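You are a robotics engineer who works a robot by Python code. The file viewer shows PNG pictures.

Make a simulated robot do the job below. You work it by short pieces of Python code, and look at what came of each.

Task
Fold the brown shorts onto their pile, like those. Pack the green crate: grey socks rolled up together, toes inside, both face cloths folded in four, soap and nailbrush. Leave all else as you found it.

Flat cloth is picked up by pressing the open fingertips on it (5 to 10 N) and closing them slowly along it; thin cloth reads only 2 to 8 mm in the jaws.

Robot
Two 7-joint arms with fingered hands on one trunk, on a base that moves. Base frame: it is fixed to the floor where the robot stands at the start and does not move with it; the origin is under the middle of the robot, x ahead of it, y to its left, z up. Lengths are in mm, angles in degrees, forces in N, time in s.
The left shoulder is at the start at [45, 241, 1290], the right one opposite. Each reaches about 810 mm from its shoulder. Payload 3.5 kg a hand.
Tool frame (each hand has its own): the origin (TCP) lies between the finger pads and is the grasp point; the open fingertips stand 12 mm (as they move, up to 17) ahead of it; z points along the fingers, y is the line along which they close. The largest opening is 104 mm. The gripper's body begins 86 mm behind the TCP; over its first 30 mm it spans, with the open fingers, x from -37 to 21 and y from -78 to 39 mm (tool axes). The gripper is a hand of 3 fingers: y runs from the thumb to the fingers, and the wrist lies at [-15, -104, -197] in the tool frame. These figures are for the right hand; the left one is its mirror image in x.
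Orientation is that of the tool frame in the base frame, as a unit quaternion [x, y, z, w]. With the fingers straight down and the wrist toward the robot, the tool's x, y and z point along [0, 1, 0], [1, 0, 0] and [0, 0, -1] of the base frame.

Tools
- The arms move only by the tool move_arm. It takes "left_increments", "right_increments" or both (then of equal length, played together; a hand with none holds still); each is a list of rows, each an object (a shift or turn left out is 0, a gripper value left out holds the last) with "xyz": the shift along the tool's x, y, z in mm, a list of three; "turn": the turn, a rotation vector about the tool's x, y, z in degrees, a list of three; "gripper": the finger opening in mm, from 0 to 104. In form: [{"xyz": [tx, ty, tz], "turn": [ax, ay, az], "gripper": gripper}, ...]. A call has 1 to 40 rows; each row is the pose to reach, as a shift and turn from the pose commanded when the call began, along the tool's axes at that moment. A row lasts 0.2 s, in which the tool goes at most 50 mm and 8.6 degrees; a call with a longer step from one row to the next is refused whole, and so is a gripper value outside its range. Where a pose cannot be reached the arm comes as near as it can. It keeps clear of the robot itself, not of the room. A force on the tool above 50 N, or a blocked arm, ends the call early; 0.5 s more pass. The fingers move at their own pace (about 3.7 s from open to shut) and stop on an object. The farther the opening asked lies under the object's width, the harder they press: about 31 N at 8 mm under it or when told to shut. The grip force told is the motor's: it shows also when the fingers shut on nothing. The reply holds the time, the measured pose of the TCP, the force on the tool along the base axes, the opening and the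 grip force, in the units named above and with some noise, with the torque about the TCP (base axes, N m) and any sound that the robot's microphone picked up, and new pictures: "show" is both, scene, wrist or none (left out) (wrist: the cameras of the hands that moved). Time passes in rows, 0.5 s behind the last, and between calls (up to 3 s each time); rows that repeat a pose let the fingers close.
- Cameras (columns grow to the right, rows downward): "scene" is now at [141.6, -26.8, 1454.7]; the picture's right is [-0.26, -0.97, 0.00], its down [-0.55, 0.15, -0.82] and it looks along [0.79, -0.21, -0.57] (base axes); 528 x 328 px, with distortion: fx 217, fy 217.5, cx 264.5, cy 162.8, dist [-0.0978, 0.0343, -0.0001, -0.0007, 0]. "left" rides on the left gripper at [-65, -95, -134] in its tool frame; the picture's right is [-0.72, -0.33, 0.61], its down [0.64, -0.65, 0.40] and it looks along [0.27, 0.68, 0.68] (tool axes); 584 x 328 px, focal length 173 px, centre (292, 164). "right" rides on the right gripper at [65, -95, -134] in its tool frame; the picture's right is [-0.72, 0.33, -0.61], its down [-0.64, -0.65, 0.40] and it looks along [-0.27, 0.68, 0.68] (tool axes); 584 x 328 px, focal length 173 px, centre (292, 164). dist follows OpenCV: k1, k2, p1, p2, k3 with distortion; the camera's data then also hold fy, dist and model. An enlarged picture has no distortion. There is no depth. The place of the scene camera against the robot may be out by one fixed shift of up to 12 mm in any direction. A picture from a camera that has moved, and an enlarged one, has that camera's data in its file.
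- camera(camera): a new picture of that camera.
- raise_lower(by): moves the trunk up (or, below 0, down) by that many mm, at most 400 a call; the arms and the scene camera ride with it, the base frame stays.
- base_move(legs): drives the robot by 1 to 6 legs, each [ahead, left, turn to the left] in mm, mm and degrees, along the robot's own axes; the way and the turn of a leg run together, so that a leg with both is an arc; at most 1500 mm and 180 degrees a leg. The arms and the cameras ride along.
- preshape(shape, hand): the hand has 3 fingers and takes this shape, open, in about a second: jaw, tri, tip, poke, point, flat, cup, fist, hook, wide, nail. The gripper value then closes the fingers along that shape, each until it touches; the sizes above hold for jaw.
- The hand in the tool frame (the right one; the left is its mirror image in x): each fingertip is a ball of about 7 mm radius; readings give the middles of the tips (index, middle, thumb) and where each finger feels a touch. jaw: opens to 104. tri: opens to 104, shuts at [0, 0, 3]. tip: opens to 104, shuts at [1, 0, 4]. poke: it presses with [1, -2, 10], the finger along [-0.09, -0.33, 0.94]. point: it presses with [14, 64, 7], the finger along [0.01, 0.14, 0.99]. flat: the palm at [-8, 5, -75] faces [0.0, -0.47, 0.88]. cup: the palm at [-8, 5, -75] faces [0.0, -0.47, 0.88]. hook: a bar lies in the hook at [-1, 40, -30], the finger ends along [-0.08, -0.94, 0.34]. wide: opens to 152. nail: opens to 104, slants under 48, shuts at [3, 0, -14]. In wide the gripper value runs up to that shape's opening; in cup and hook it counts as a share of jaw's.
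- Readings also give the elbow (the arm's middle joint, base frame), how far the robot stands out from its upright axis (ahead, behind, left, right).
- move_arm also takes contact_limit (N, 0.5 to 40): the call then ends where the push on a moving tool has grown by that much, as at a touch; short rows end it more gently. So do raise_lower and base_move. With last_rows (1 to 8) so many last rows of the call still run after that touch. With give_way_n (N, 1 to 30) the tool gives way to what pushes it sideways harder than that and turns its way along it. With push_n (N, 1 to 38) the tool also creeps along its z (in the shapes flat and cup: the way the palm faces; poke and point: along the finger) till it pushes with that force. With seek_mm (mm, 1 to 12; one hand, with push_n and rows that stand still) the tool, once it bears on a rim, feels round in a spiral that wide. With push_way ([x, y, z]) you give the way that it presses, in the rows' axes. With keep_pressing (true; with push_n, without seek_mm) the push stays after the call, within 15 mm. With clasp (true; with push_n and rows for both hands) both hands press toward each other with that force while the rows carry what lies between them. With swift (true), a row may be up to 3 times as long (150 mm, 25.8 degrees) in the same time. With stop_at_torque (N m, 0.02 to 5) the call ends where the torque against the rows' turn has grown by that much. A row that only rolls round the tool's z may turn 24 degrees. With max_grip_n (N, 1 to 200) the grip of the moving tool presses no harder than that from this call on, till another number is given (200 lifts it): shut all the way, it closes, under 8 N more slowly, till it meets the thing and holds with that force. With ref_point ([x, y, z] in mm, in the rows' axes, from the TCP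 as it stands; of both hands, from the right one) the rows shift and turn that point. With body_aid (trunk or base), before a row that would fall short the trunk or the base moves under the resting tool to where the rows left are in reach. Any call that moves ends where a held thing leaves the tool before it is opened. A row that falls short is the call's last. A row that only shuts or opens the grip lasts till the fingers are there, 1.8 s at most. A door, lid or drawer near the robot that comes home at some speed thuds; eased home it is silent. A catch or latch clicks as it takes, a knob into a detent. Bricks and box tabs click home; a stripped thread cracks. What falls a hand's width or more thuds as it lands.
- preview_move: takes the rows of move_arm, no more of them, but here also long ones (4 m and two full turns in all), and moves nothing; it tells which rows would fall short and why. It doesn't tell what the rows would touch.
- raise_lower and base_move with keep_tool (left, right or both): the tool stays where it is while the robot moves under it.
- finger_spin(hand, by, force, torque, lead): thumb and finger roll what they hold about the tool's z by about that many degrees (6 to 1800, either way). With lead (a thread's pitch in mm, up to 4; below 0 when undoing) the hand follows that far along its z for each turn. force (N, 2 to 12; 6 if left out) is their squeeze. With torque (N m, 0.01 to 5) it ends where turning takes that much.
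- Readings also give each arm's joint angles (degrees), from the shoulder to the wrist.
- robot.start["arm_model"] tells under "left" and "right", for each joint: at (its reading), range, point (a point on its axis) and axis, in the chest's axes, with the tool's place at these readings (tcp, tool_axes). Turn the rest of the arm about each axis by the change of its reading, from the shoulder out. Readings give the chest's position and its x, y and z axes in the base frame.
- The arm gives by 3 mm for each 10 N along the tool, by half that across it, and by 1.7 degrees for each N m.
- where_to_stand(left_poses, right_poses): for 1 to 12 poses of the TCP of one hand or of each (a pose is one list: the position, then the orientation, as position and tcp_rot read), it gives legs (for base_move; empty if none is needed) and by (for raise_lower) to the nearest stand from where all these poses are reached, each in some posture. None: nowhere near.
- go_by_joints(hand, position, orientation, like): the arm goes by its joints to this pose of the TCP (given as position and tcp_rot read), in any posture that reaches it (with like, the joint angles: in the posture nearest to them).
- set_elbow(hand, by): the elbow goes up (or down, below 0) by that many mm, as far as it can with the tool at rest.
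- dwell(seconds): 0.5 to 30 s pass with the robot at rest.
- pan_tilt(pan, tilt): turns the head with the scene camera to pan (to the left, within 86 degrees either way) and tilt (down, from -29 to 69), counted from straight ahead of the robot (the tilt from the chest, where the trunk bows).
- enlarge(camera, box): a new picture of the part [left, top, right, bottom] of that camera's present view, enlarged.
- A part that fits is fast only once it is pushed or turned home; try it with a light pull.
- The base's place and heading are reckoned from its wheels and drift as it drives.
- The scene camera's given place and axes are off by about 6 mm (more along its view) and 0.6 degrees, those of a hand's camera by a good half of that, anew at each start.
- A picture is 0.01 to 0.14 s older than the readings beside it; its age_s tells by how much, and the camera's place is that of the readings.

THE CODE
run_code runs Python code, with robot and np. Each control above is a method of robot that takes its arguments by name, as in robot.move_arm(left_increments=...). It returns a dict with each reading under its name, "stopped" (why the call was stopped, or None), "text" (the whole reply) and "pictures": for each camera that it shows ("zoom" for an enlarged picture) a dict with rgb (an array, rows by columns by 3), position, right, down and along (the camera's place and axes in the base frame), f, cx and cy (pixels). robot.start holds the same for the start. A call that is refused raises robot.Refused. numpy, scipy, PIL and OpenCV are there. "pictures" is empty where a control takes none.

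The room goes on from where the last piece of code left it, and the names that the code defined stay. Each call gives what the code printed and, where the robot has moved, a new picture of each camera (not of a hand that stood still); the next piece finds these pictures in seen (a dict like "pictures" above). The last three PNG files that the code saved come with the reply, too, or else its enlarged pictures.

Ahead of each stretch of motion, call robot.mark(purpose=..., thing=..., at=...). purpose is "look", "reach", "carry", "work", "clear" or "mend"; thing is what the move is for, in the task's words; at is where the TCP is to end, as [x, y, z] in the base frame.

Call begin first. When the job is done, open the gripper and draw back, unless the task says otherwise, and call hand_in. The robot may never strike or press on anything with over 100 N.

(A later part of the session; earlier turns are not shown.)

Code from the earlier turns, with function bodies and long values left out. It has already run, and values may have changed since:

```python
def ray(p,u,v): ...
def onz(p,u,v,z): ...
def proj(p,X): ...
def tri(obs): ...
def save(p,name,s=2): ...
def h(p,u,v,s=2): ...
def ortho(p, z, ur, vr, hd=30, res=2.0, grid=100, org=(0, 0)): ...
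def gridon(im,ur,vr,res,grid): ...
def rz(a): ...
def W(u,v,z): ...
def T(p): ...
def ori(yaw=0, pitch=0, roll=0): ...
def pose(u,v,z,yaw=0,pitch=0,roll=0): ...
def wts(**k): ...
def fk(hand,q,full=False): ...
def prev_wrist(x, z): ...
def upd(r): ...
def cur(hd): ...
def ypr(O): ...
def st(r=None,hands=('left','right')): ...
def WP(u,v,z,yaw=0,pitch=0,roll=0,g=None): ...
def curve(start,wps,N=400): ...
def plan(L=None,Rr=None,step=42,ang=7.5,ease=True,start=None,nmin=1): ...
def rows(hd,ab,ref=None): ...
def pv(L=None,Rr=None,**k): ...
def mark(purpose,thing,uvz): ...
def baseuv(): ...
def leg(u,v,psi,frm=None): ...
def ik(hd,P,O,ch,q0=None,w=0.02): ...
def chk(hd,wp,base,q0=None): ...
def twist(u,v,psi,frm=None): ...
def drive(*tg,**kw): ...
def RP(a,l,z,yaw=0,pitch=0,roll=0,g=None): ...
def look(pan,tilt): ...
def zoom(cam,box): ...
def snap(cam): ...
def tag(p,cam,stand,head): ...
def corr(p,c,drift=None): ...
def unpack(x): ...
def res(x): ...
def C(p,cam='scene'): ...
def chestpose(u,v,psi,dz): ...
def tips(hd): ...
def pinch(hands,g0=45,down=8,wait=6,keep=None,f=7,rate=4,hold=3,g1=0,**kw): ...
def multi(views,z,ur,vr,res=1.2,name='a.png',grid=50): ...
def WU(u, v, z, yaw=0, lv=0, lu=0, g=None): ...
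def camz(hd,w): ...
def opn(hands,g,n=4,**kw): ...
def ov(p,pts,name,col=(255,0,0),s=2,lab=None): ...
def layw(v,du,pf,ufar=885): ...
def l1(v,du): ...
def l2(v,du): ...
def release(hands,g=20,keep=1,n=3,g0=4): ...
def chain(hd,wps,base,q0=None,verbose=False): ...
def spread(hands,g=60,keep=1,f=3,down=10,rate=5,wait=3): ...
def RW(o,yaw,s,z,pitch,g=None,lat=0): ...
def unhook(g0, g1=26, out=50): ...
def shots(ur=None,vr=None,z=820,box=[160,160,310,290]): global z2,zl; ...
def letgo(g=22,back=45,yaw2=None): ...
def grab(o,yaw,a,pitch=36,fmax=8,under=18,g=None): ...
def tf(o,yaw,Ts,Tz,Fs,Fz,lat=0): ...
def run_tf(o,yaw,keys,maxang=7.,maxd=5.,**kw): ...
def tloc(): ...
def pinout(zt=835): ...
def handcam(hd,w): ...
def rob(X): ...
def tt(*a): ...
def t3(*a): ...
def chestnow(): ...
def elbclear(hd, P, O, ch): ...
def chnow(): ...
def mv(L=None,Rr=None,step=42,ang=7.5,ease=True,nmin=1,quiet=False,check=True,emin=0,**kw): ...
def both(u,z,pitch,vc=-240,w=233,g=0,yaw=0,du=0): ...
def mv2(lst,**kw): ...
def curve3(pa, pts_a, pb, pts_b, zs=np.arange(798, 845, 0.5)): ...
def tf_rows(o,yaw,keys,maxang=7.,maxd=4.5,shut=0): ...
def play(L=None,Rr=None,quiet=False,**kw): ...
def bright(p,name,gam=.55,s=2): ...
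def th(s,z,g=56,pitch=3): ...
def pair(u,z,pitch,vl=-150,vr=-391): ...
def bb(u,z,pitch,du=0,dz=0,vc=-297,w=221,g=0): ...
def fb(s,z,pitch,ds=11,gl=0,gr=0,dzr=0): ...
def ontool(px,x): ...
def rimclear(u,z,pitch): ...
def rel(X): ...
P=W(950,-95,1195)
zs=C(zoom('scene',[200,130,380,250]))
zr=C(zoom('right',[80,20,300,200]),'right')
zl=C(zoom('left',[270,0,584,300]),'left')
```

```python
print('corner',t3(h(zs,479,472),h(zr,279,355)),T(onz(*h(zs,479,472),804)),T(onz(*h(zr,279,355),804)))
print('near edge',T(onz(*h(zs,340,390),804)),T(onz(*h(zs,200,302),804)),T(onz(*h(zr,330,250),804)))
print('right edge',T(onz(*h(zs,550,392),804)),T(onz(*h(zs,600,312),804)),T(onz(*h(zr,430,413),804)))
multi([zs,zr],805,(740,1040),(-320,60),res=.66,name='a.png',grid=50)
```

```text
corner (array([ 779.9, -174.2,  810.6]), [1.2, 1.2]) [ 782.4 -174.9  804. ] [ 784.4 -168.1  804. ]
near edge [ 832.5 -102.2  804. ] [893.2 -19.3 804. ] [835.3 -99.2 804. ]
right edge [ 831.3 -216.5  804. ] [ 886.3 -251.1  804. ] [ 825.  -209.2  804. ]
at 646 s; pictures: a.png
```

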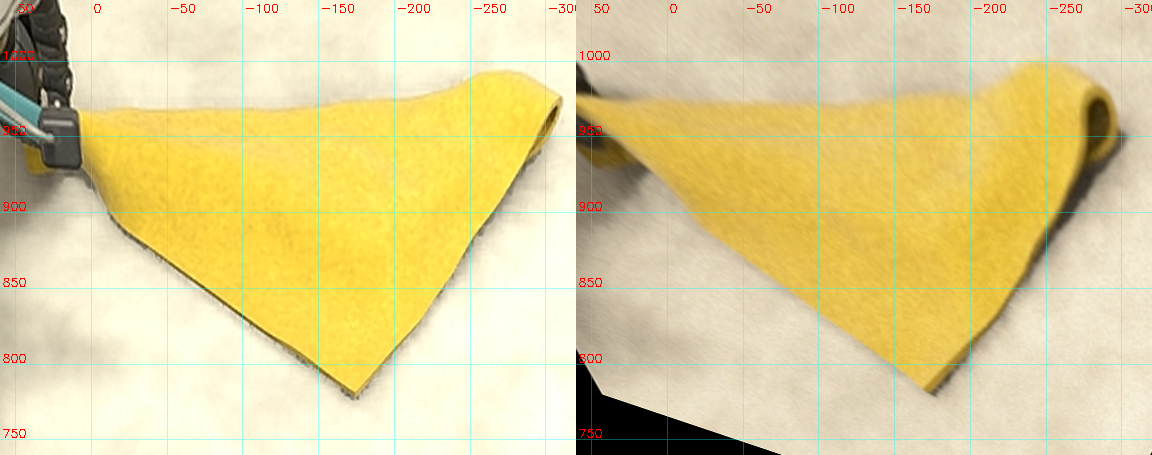

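```python
mark('reach','yellow face cloth',(801,-166,822))
r=mv(Rr=[WP(775,-300,950,-8,10,0,34),WP(795,-172,862,-30,5,0,34),WP(799,-166,828,-31,5,0,34)],step=36)
print(tips('right'))
zr=C(zoom('right',[170,110,340,280]),'right');bright(zr,'c.png',.9)
```

```text
R uvz [ 797.3 -165.4  827.9] ypr [-31.   5.  -0.] F [-0.4  0.8  0.4] gap 35.9 grip 0.0 q [64, 10, -84, 98, 17, -110, 108] elb [ 641. -393. 1012.]
base uv [ 316.5 -129.8] psi 0.2 chest [ 369.1 -130.9 1181.4] t 648.5
  > right joints allow a turn about the tool's z of: [70.0, -260.0]
[[ 821.2 -173.   826.4]
 [ 812.8 -187.8  825.6]
 [ 775.7 -152.8  823. ]]
at 648 s; pictures: scene, right, c.png
```

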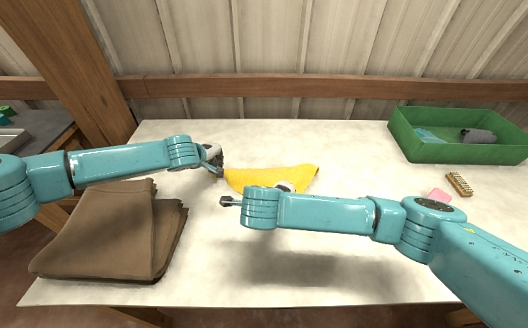

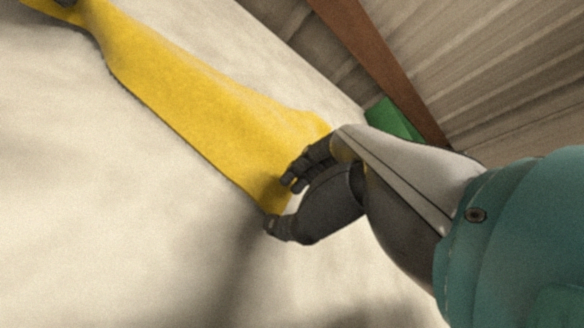

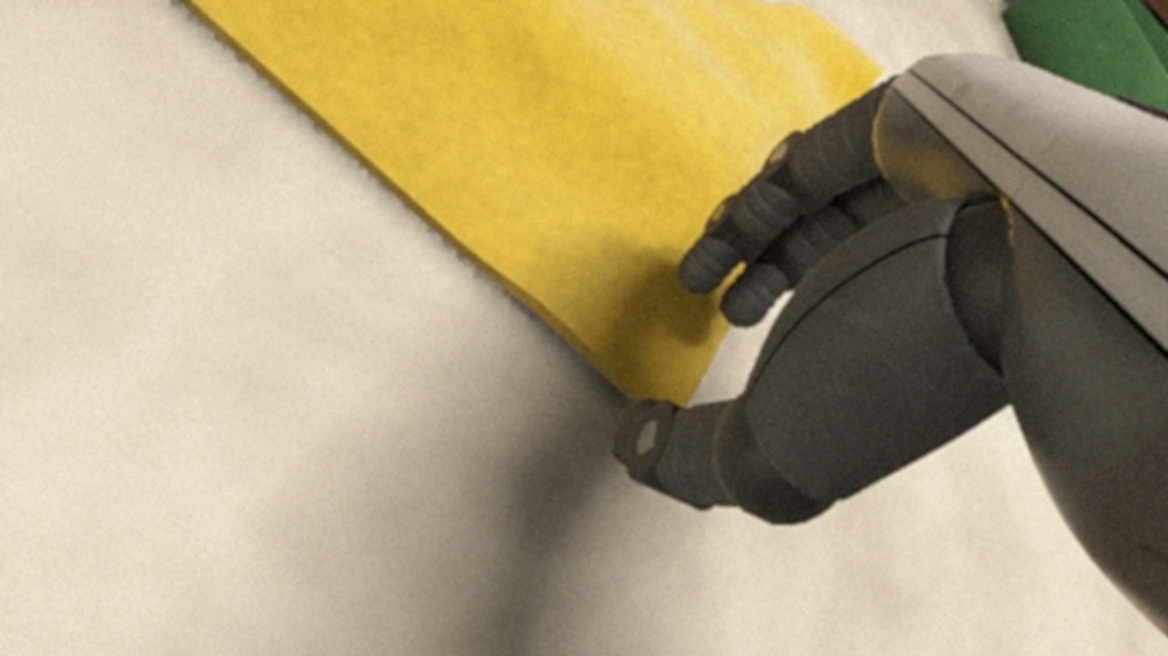

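```python
print([T(onz(*h(zr,*px),804)) for px in [(610,378),(525,298),(690,400),(728,328)]])
r=pinch(['right'],g0=34,down=15,wait=6,keep={'right':.9},f=6,max_grip_n=16)
print(tips('right'))
zr=C(zoom('right',[170,110,340,280]),'right');bright(zr,'c.png',.9)
```

```text
[array([ 793.8, -153.6,  804. ]), array([ 812.9, -128.9,  804. ]), array([ 789.6, -180.3,  804. ]), array([ 814.3, -199.3,  804. ])]
R uvz [ 810.2 -173.   812. ] ypr [-31.   5.   0.] F [-0.6  0.6  6.8] gap 11.4 grip 15.9 q [64, 10, -84, 95, 16, -106, 107] elb [ 638. -397. 1008.]
base uv [ 316.5 -129.8] psi 0.2 chest [ 368.6 -130.9 1181.4] t 652.2
  > right joints allow a turn about the tool's z of: [80.0, -100.0]
[[ 822.8 -173.5  809.3]
 [ 813.  -187.3  811.3]
 [ 806.7 -169.6  811.3]]
at 652 s; pictures: scene, right, c.png
```

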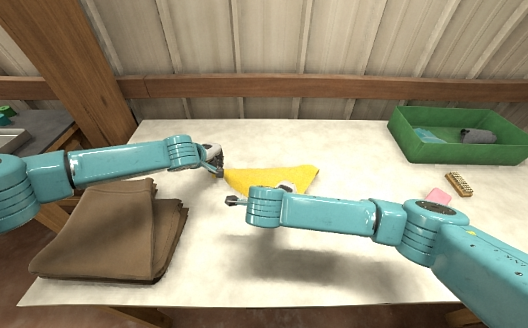

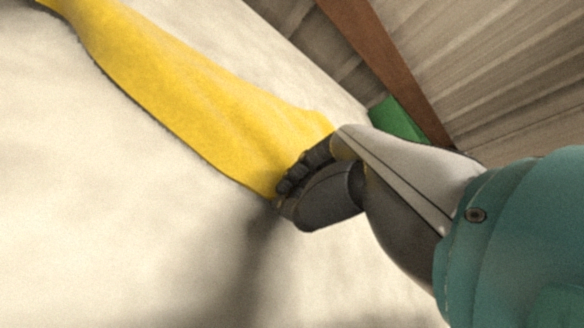

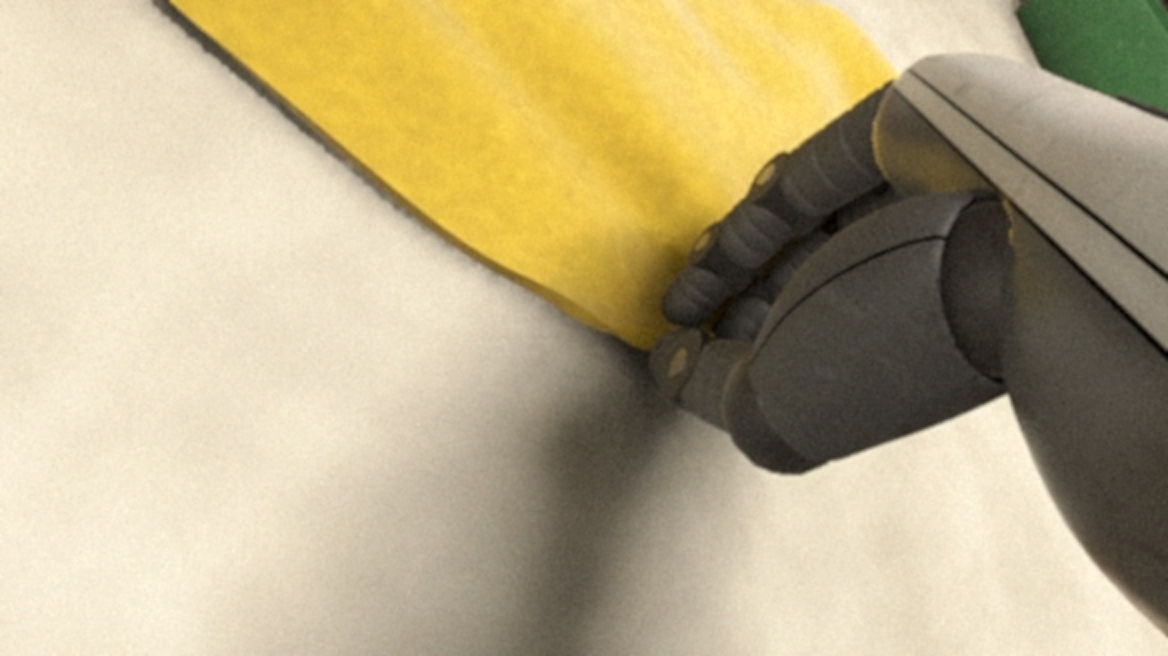

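```python
zr=C(zoom('right',[250,172,320,222]),'right');bright(zr,'c.png',.5)
pl_=C(snap('left'),'left');print(proj(pl_,np.array([W(810,-173,810)])))
print(r['text'])
```

```text
[[913.2  39.1]]
t: 652.2
left_position: [801.7, 491.2, 830.1]
left_tcp_rot: [0.573, 0.818, 0.044, 0.032]
left_wrist_force: [-0.8, -0.3, -0.6]
left_mean force: [-0.86, -0.29, -0.41]
left_wrist_torque: [0.01, -0.16, -0.01]
left_finger_gap: 6.0
left_grasp_force: 16.2
left_shape: jaw
left_fingertips: [[-7.1, 9.5, 4.0], [10.5, 8.7, 2.9], [-3.6, -6.9, 2.2]]
left_joint angles: [83.1, 34.6, -98.2, 85.9, 37.0, -46.4, 66.1]
left_elbow: [427.0, 544.0, 1104.0]
right_position: [788.1, 255.3, 812.0]
right_tcp_rot: [0.711, 0.702, 0.031, 0.03]
right_wrist_force: [-0.8, 0.2, 6.8]
right_mean force: [-1.18, 0.74, 5.9]
right_wrist_torque: [-0.02, 0.0, 0.01]
right_finger_gap: 11.4
right_grasp_force: 15.9
right_shape: jaw
right_fingertips: [[6.0, 10.8, 3.7], [-10.9, 9.7, 1.5], [1.1, -4.7, 0.3]]
right_joint angles: [63.5, 10.4, -84.3, 95.0, 15.7, -106.4, 106.6]
right_elbow: [751.0, -25.0, 1008.0]
right joints allow a turn about the tool's z of: [80.0, -100.0]
trunk travel left (down, up): [-275.0, 479.0]
robot x, y, heading: [339.0, 45.8, 30.2]
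stands out: [670.0, 240.0, 460.0, 320.0]
chest position: [384.7, 70.9, 1181.4]
chest axes: [[0.8556, 0.4962, -0.1474], [-0.5017, 0.8651, 0.0], [0.1275, 0.074, 0.9891]]
head pan, tilt: [-0.1, 45.0]
at 652 s; pictures: c.png
```

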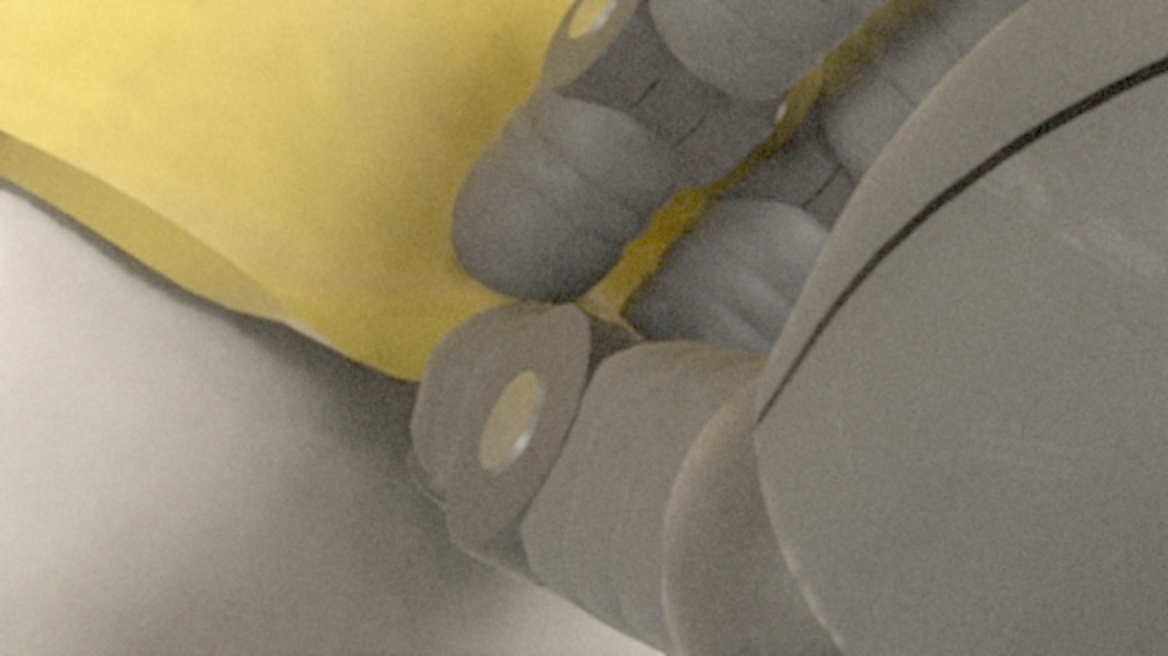

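```python
mark('work','yellow face cloth',(830,-225,1090))
r=mv(Rr=[WP(812,-174,835,-30,6,0,0),WP(816,-178,870,-26,7,0,0)],step=14)
print(tips('right'))
zr=C(zoom('right',[190,130,340,270]),'right');bright(zr,'c.png',.7)
```

```text
R uvz [ 816.  -178.9  867.5] ypr [-26.   7.   0.] F [ 0.5  2.1 -0.2] gap 5.7 grip 16.0 q [68, 13, -81, 103, 18, -110, 101] elb [ 650. -412. 1029.]
base uv [ 316.5 -129.8] psi 0.2 chest [ 369.2 -130.9 1181.4] t 654.7
  > right joints allow a turn about the tool's z of: [70.0, -250.0]
[[ 826.3 -176.1  865.6]
 [ 819.4 -192.1  865.3]
 [ 812.6 -175.9  865.8]]
at 655 s; pictures: scene, right, c.png
```

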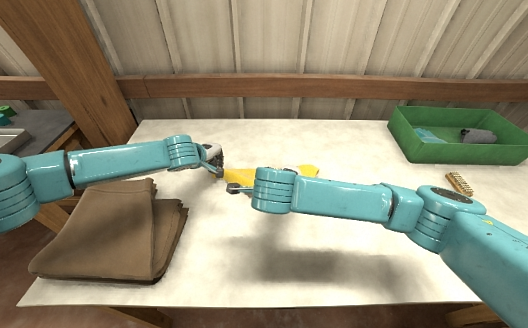

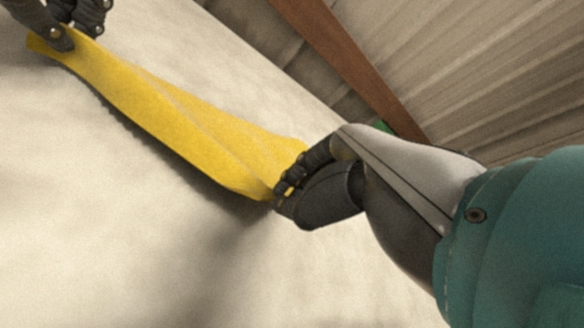

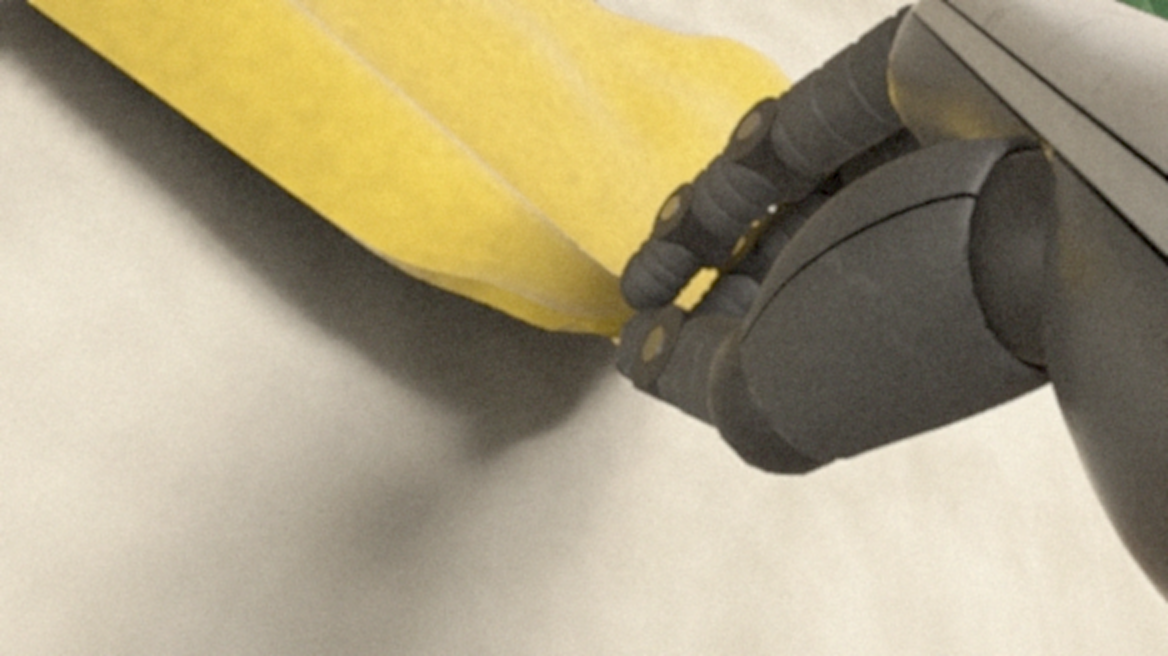

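```python
r=mv(L=[WP(925,20,885,-10,9,0,0),WP(880,0,985,-5,14,0,0),WP(850,-16,1085,-2,18,0,0)],Rr=[WP(822,-186,905,-18,9,0,0),WP(840,-222,990,-6,14,0,0),WP(850,-242,1085,2,18,0,0)],step=30)
zs=C(zoom('scene',[160,60,370,220]));bright(zs,'b.png',1.0)
zl=C(zoom('left',[270,0,584,300]),'left');zr=C(zoom('right',[0,0,320,310]),'right')
bright(zl,'a.png',.9);bright(zr,'c.png',.7)
```

```text
L uvz [ 850.3  -16.9 1084.8] ypr [-2. 18.  0.] F [-0.   0.4 -0.1] gap 6.0 grip 16.6 q [106, 39, -85, 123, 46, -87, 82] elb [ 639.  277. 1212.]
R uvz [ 848.4 -241.3 1085.6] ypr [ 2. 18. -1.] F [-1.3  1.5 -0.4] gap 2.3 grip 15.9 q [90, 35, -67, 124, 38, -98, 72] elb [ 651. -522. 1148.]
base uv [ 316.5 -129.8] psi 0.2 chest [ 369.4 -131.  1180.2] t 657.5
  > left joints allow a turn about the tool's z of: [230.0, -100.0]
  > right joints allow a turn about the tool's z of: [100.0, -230.0]
at 658 s; pictures: scene, right, left, b.png, a.png, c.png
```

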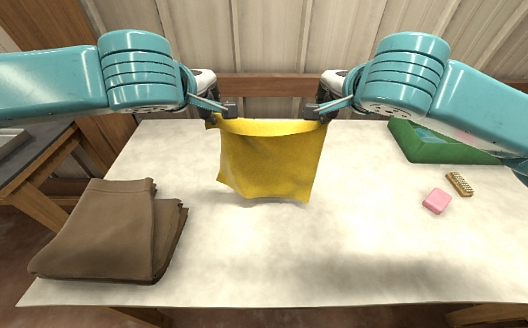

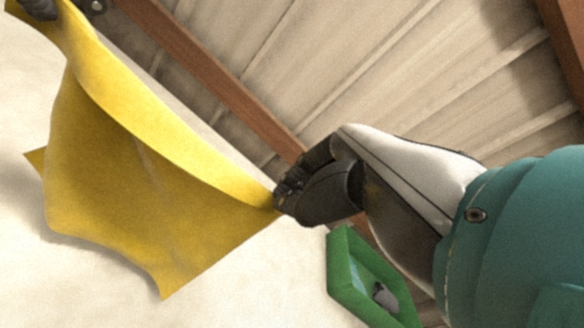

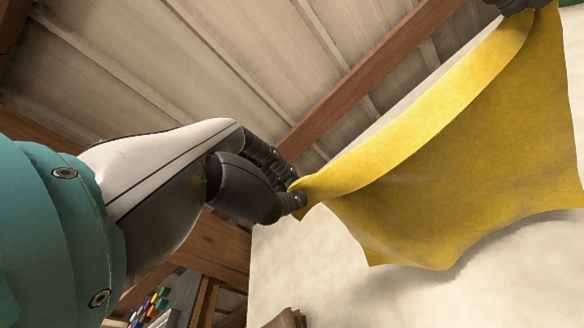

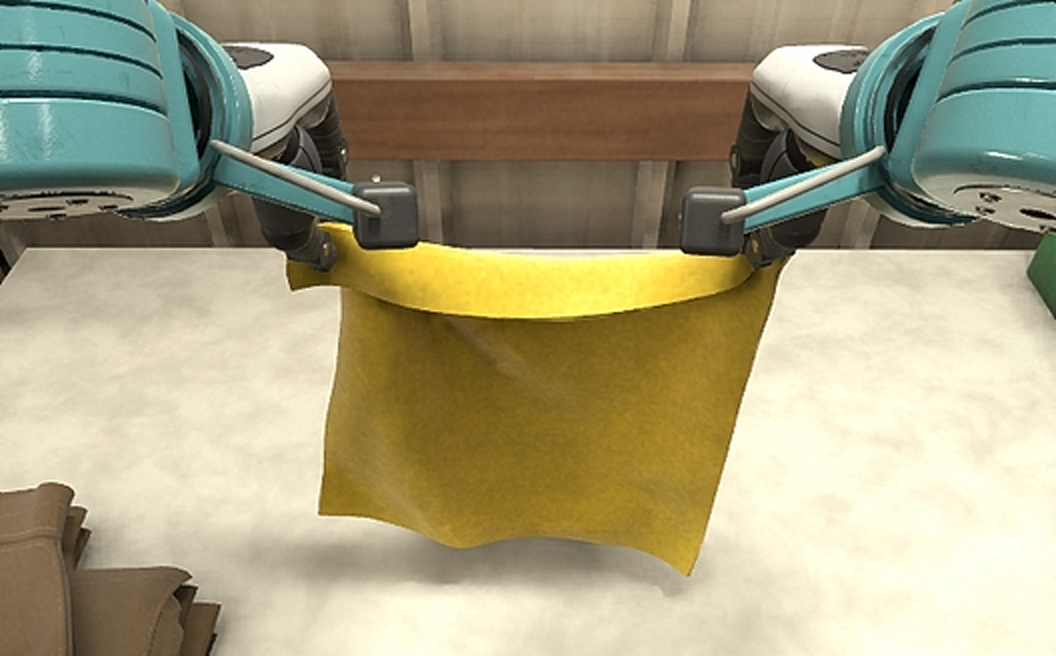

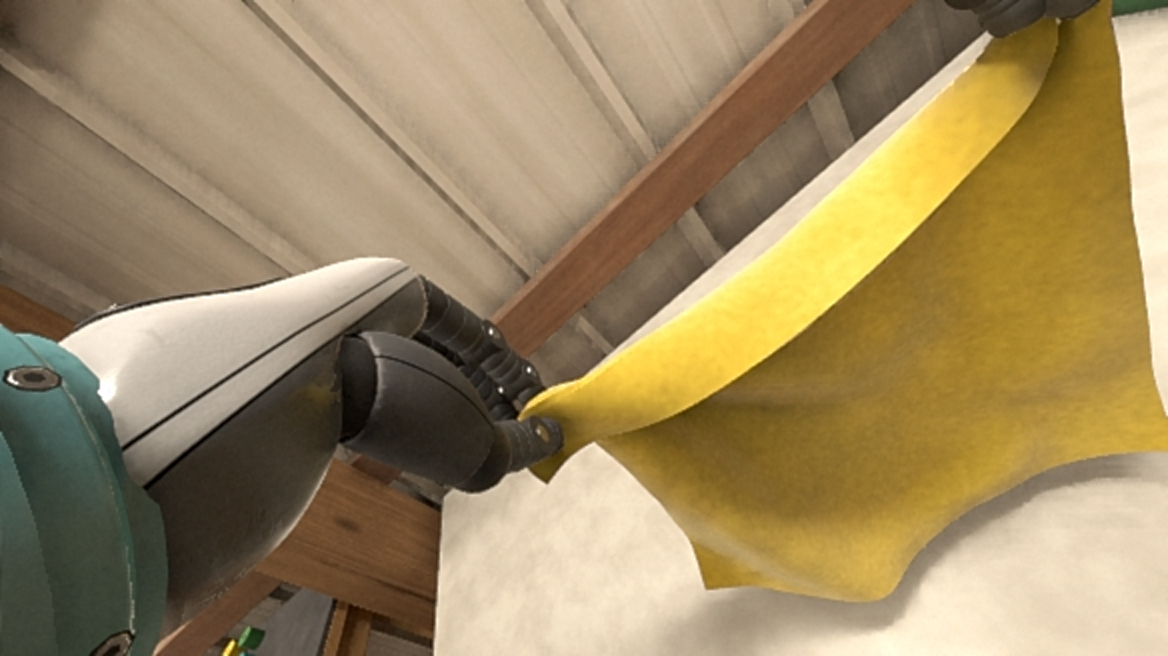

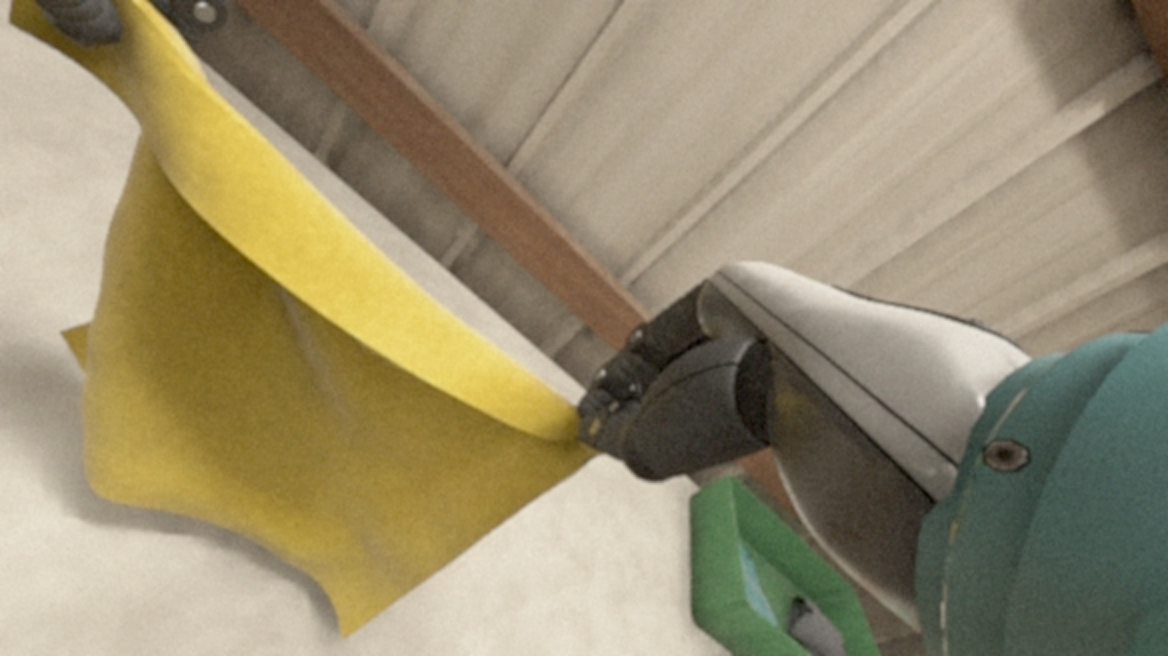

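```python
print('BL',t3(h(zs,319,514),h(zl,706,588),h(zr,63,332)))
print('BR',t3(h(zs,689,575),h(zr,345,636)))
print('bulge',t3(h(zs,460,547),h(zl,880,600),h(zr,97,495)))
print('TL tip',t3(h(zs,290,290),h(zl,546,484),h(zr,10,30)))
print('hem',t3(h(zs,520,318),h(zl,800,325)),t3(h(zs,520,318),h(zr,300,310)))
```

```text
BL (array([875.8,  22.7, 833.5]), [3.8, 5.1, 4.5])
BR (array([ 809.7, -237.2,  846.6]), [0.9, 0.9])
bulge (array([808.1, -82.7, 874.3]), [3.5, 4.8, 4.4])
TL tip (array([ 841.6,   -1.4, 1059. ]), [1.3, 3.0, 1.8])
hem (array([ 835.1, -123.9, 1048.3]), [3.0, 3.0]) (array([ 821.9, -122.4, 1055.4]), [0.0, 0.0])
at 658 s; pictures: none, as the robot has not moved
```

```python
def bb(u,z,pitch,du=0,dz=0,vc=-195,w=225,g=0):
    return WP(u+du,vc+w/2,z+dz,-2,pitch,0,g),WP(u-du,vc-w/2,z-dz,2,pitch,0,g)
mark('work','yellow face cloth',(748,-307,900))
r=mv2([bb(905,1087,20,-4,2,vc=-165),bb(968,1066,20,-8,4),bb(935,1030,18,-8,4),bb(842,965,16,-6,3),bb(748,902,14,-4,2)],step=24)
zs=C(zoom('scene',[200,120,400,260]));bright(zs,'b.png',1.0)
zl=C(zoom('left',[270,0,584,270]),'left');zr=C(zoom('right',[0,0,320,270]),'right')
bright(zl,'a.png',.9);bright(zr,'c.png',.7)
```

```text
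L uvz [744.8 -82.6 904.7] ypr [-2. 14. -0.] F [ 0.6  0.2 -0.5] gap 6.0 grip 16.0 q [84, 24, -102, 132, 20, -101, 105] elb [ 666.  207. 1103.]
R uvz [ 752.6 -306.3  899.6] ypr [ 2. 14.  0.] F [-1.1  1.   0.4] gap 2.6 grip 16.1 q [60, 55, -78, 142, 10, -86, 82] elb [ 547. -601. 1060.]
base uv [ 316.5 -129.8] psi 0.2 chest [ 369.1 -130.9 1181.6] t 662.6
  > left joints allow a turn about the tool's z of: [90.0, -60.0]
  > right joints allow a turn about the tool's z of: [30.0, -290.0]
at 663 s; pictures: scene, right, left, b.png, a.png, c.png
```

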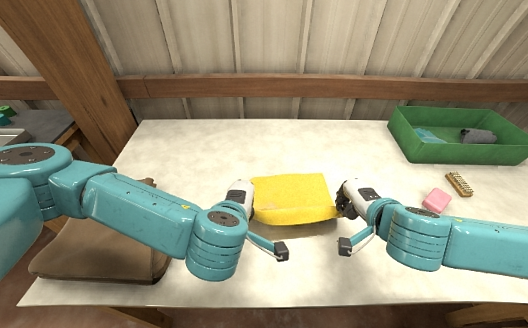

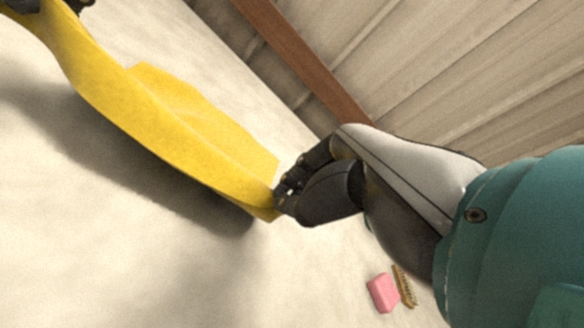

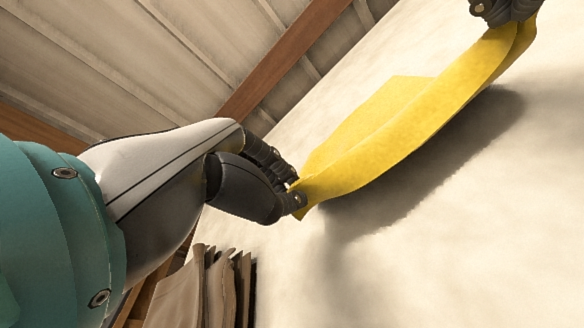

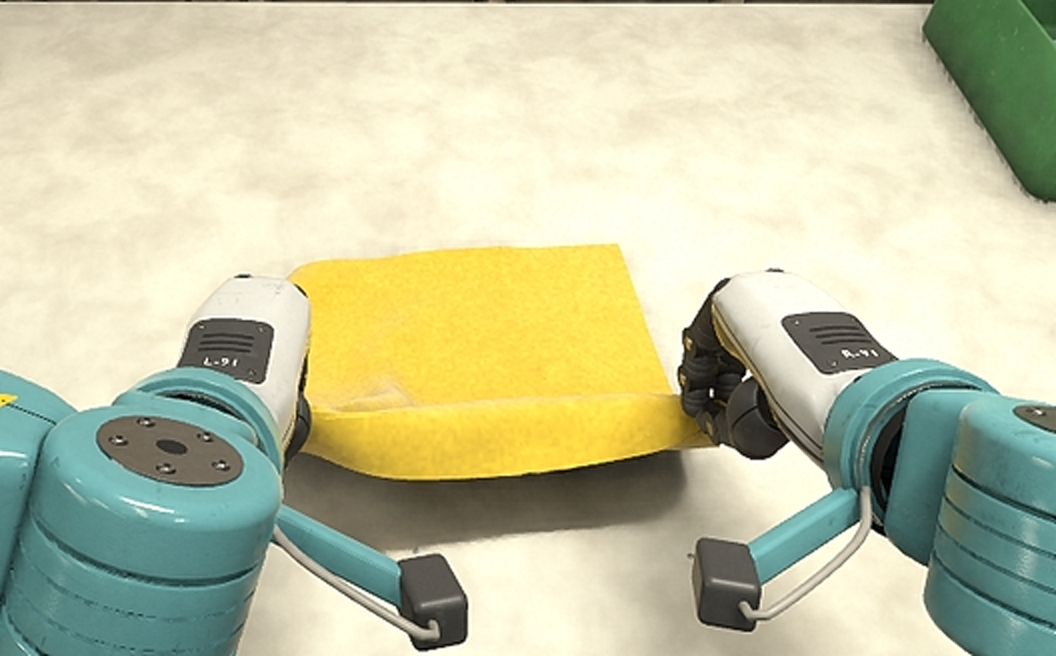

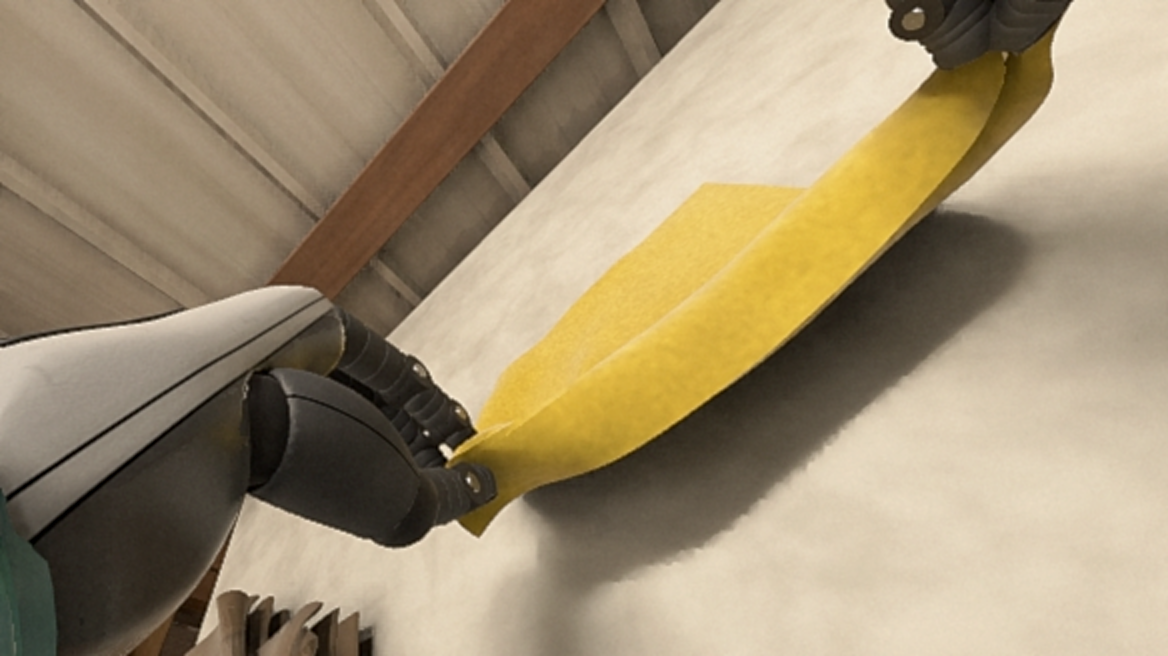

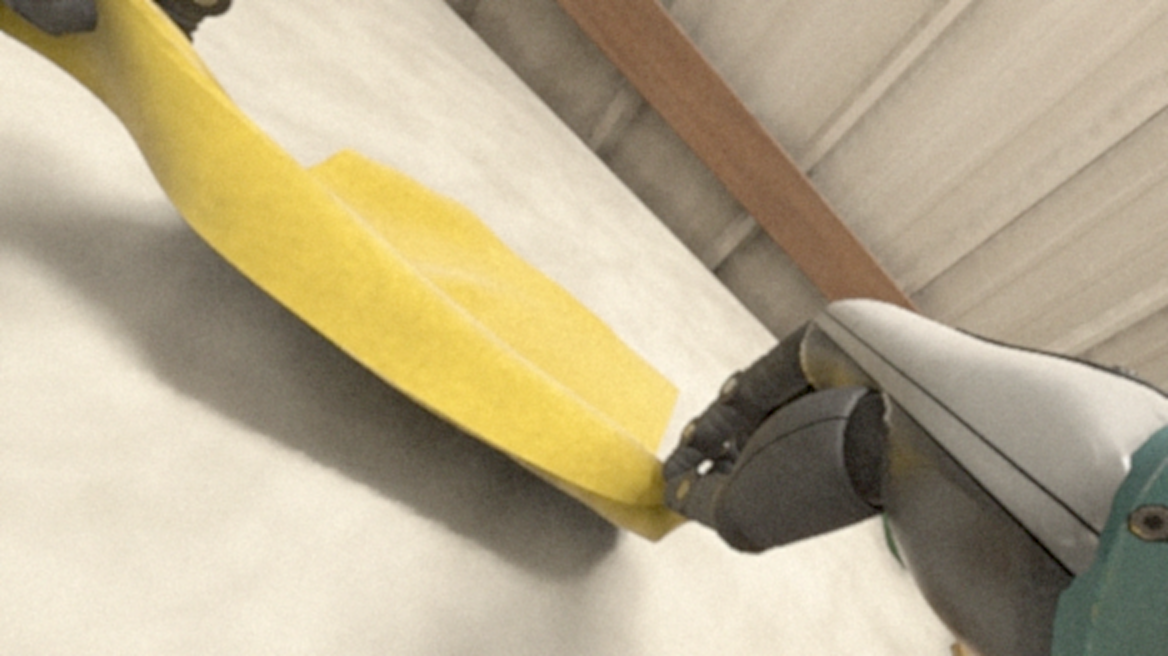

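```python
print('FR',t3(h(zs,618,244),h(zl,704,183),h(zr,677,390)),T(onz(*h(zs,618,244),804)))
print('FL',t3(h(zs,305,264),h(zr,347,150)),T(onz(*h(zs,305,264),806)),T(onz(*h(zr,347,150),806)))
print('edge',[T(onz(*h(zs,*px),804)) for px in [(400,256),(480,246),(550,247),(668,392),(288,277)]])
za=C(zoom('right',[105,45,185,105]),'right');bright(za,'c.png',1.2)
zb=C(zoom('scene',[238,165,278,195]));bright(zb,'b.png',1.6)
zc=C(zoom('left',[285,110,365,190]),'left');bright(zc,'a.png',1.4)
```

```text
FR (array([ 948.4, -314.2,  805.8]), [2.6, 2.3, 2.7]) [ 950.  -317.6  804. ]
FL (array([855.6, -87. , 859.4]), [21.5, 21.5]) [928.6 -90.1 806. ] [893.  -38.3 806. ]
edge [array([ 938.1, -158.1,  804. ]), array([ 947.8, -216.6,  804. ]), array([ 947. , -267.5,  804. ]), array([ 823.1, -325.2,  804. ]), array([918.2, -78.4, 804. ])]
at 663 s; pictures: c.png, b.png, a.png
```

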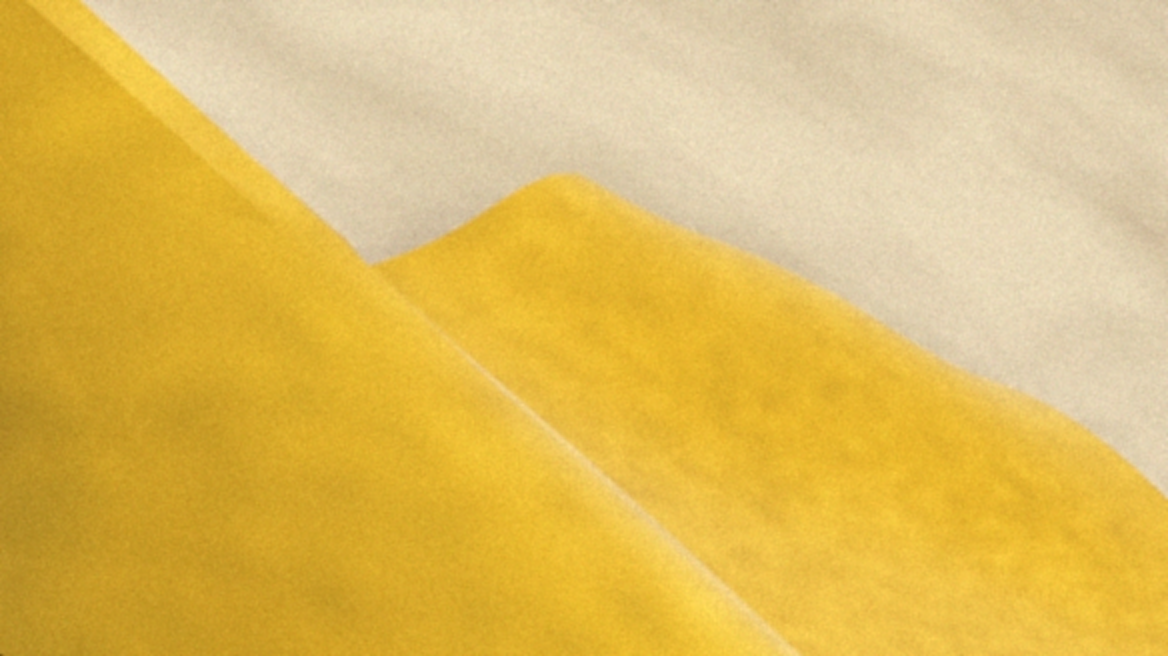

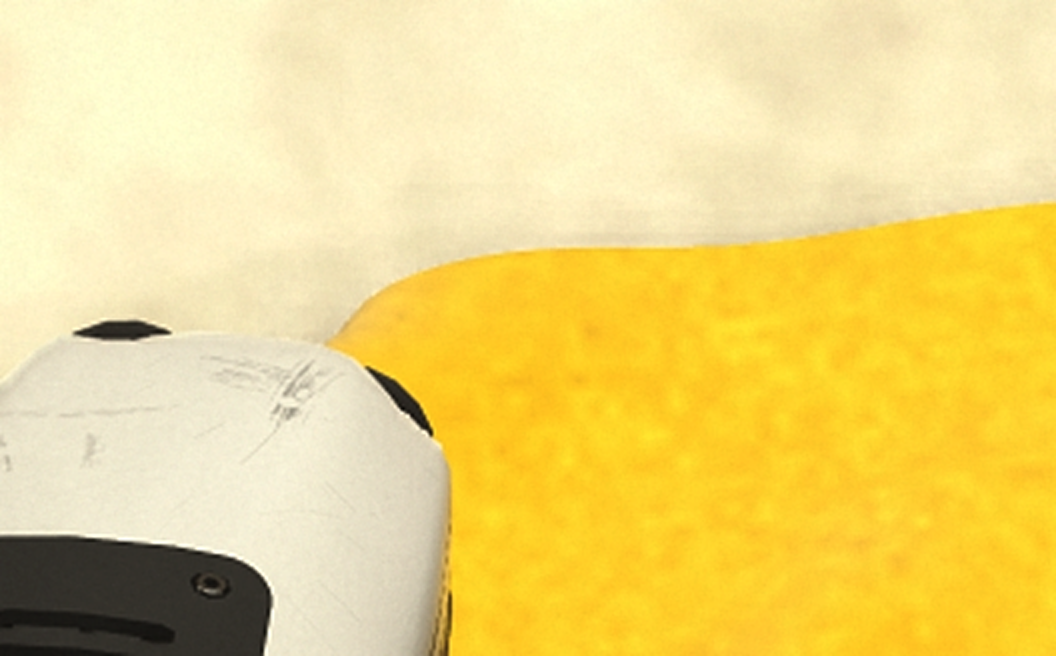

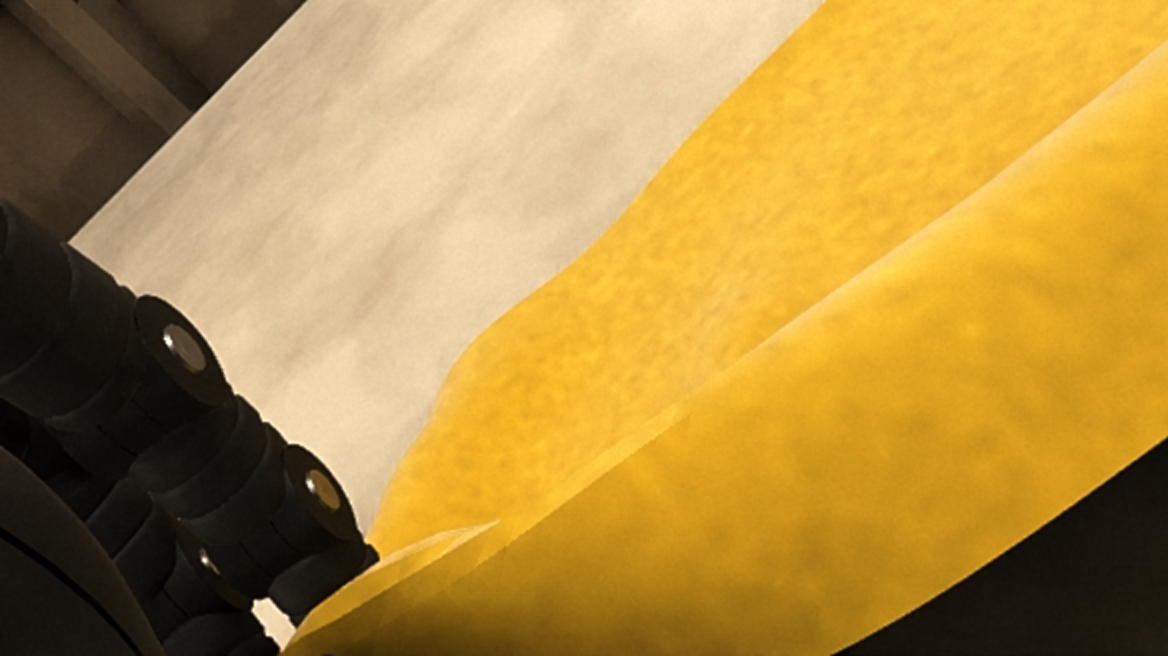

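```python
of=(940,-178);yf=4.3
def fb(s,z,pitch,ds=0,gl=0,gr=0,dzr=0):
    return RW(of,yf,s,z,pitch,gl,107),RW(of,yf,s+ds,z+dzr,pitch,gr,-121)
mark('work','yellow face cloth',(924,-300,824))
r=mv2([fb(-146,916,12),fb(-88,896,8),fb(-43,843,3),fb(-25,824,-2)],step=20)
zs=C(zoom('scene',[210,140,380,240]));bright(zs,'b.png',1.3)
zl=C(zoom('left',[260,0,584,260]),'left');zr=C(zoom('right',[0,0,324,260]),'right')
bright(zl,'a.png',1.2);bright(zr,'c.png',1.1)
```

```text
L uvz [907.4 -73.4 824.1] ypr [ 4. -2.  0.] F [-0.5  0.5 -0.1] gap 6.0 grip 15.8 q [82, 17, -95, 80, 40, -69, 81] elb [ 672.  170. 1091.]
R uvz [ 923.9 -300.9  824. ] ypr [ 4. -2. -0.] F [-0.5  0.5  1.3] gap 2.6 grip 15.6 q [71, 34, -78, 85, 40, -62, 53] elb [ 629. -515. 1061.]
base uv [ 316.4 -129.8] psi 0.2 chest [ 369.  -130.9 1181.3] t 665.5
  > left joints allow a turn about the tool's z of: [100.0, -70.0]
  > right joints allow a turn about the tool's z of: [90.0, -80.0]
at 666 s; pictures: scene, right, left, b.png, a.png, c.png
```

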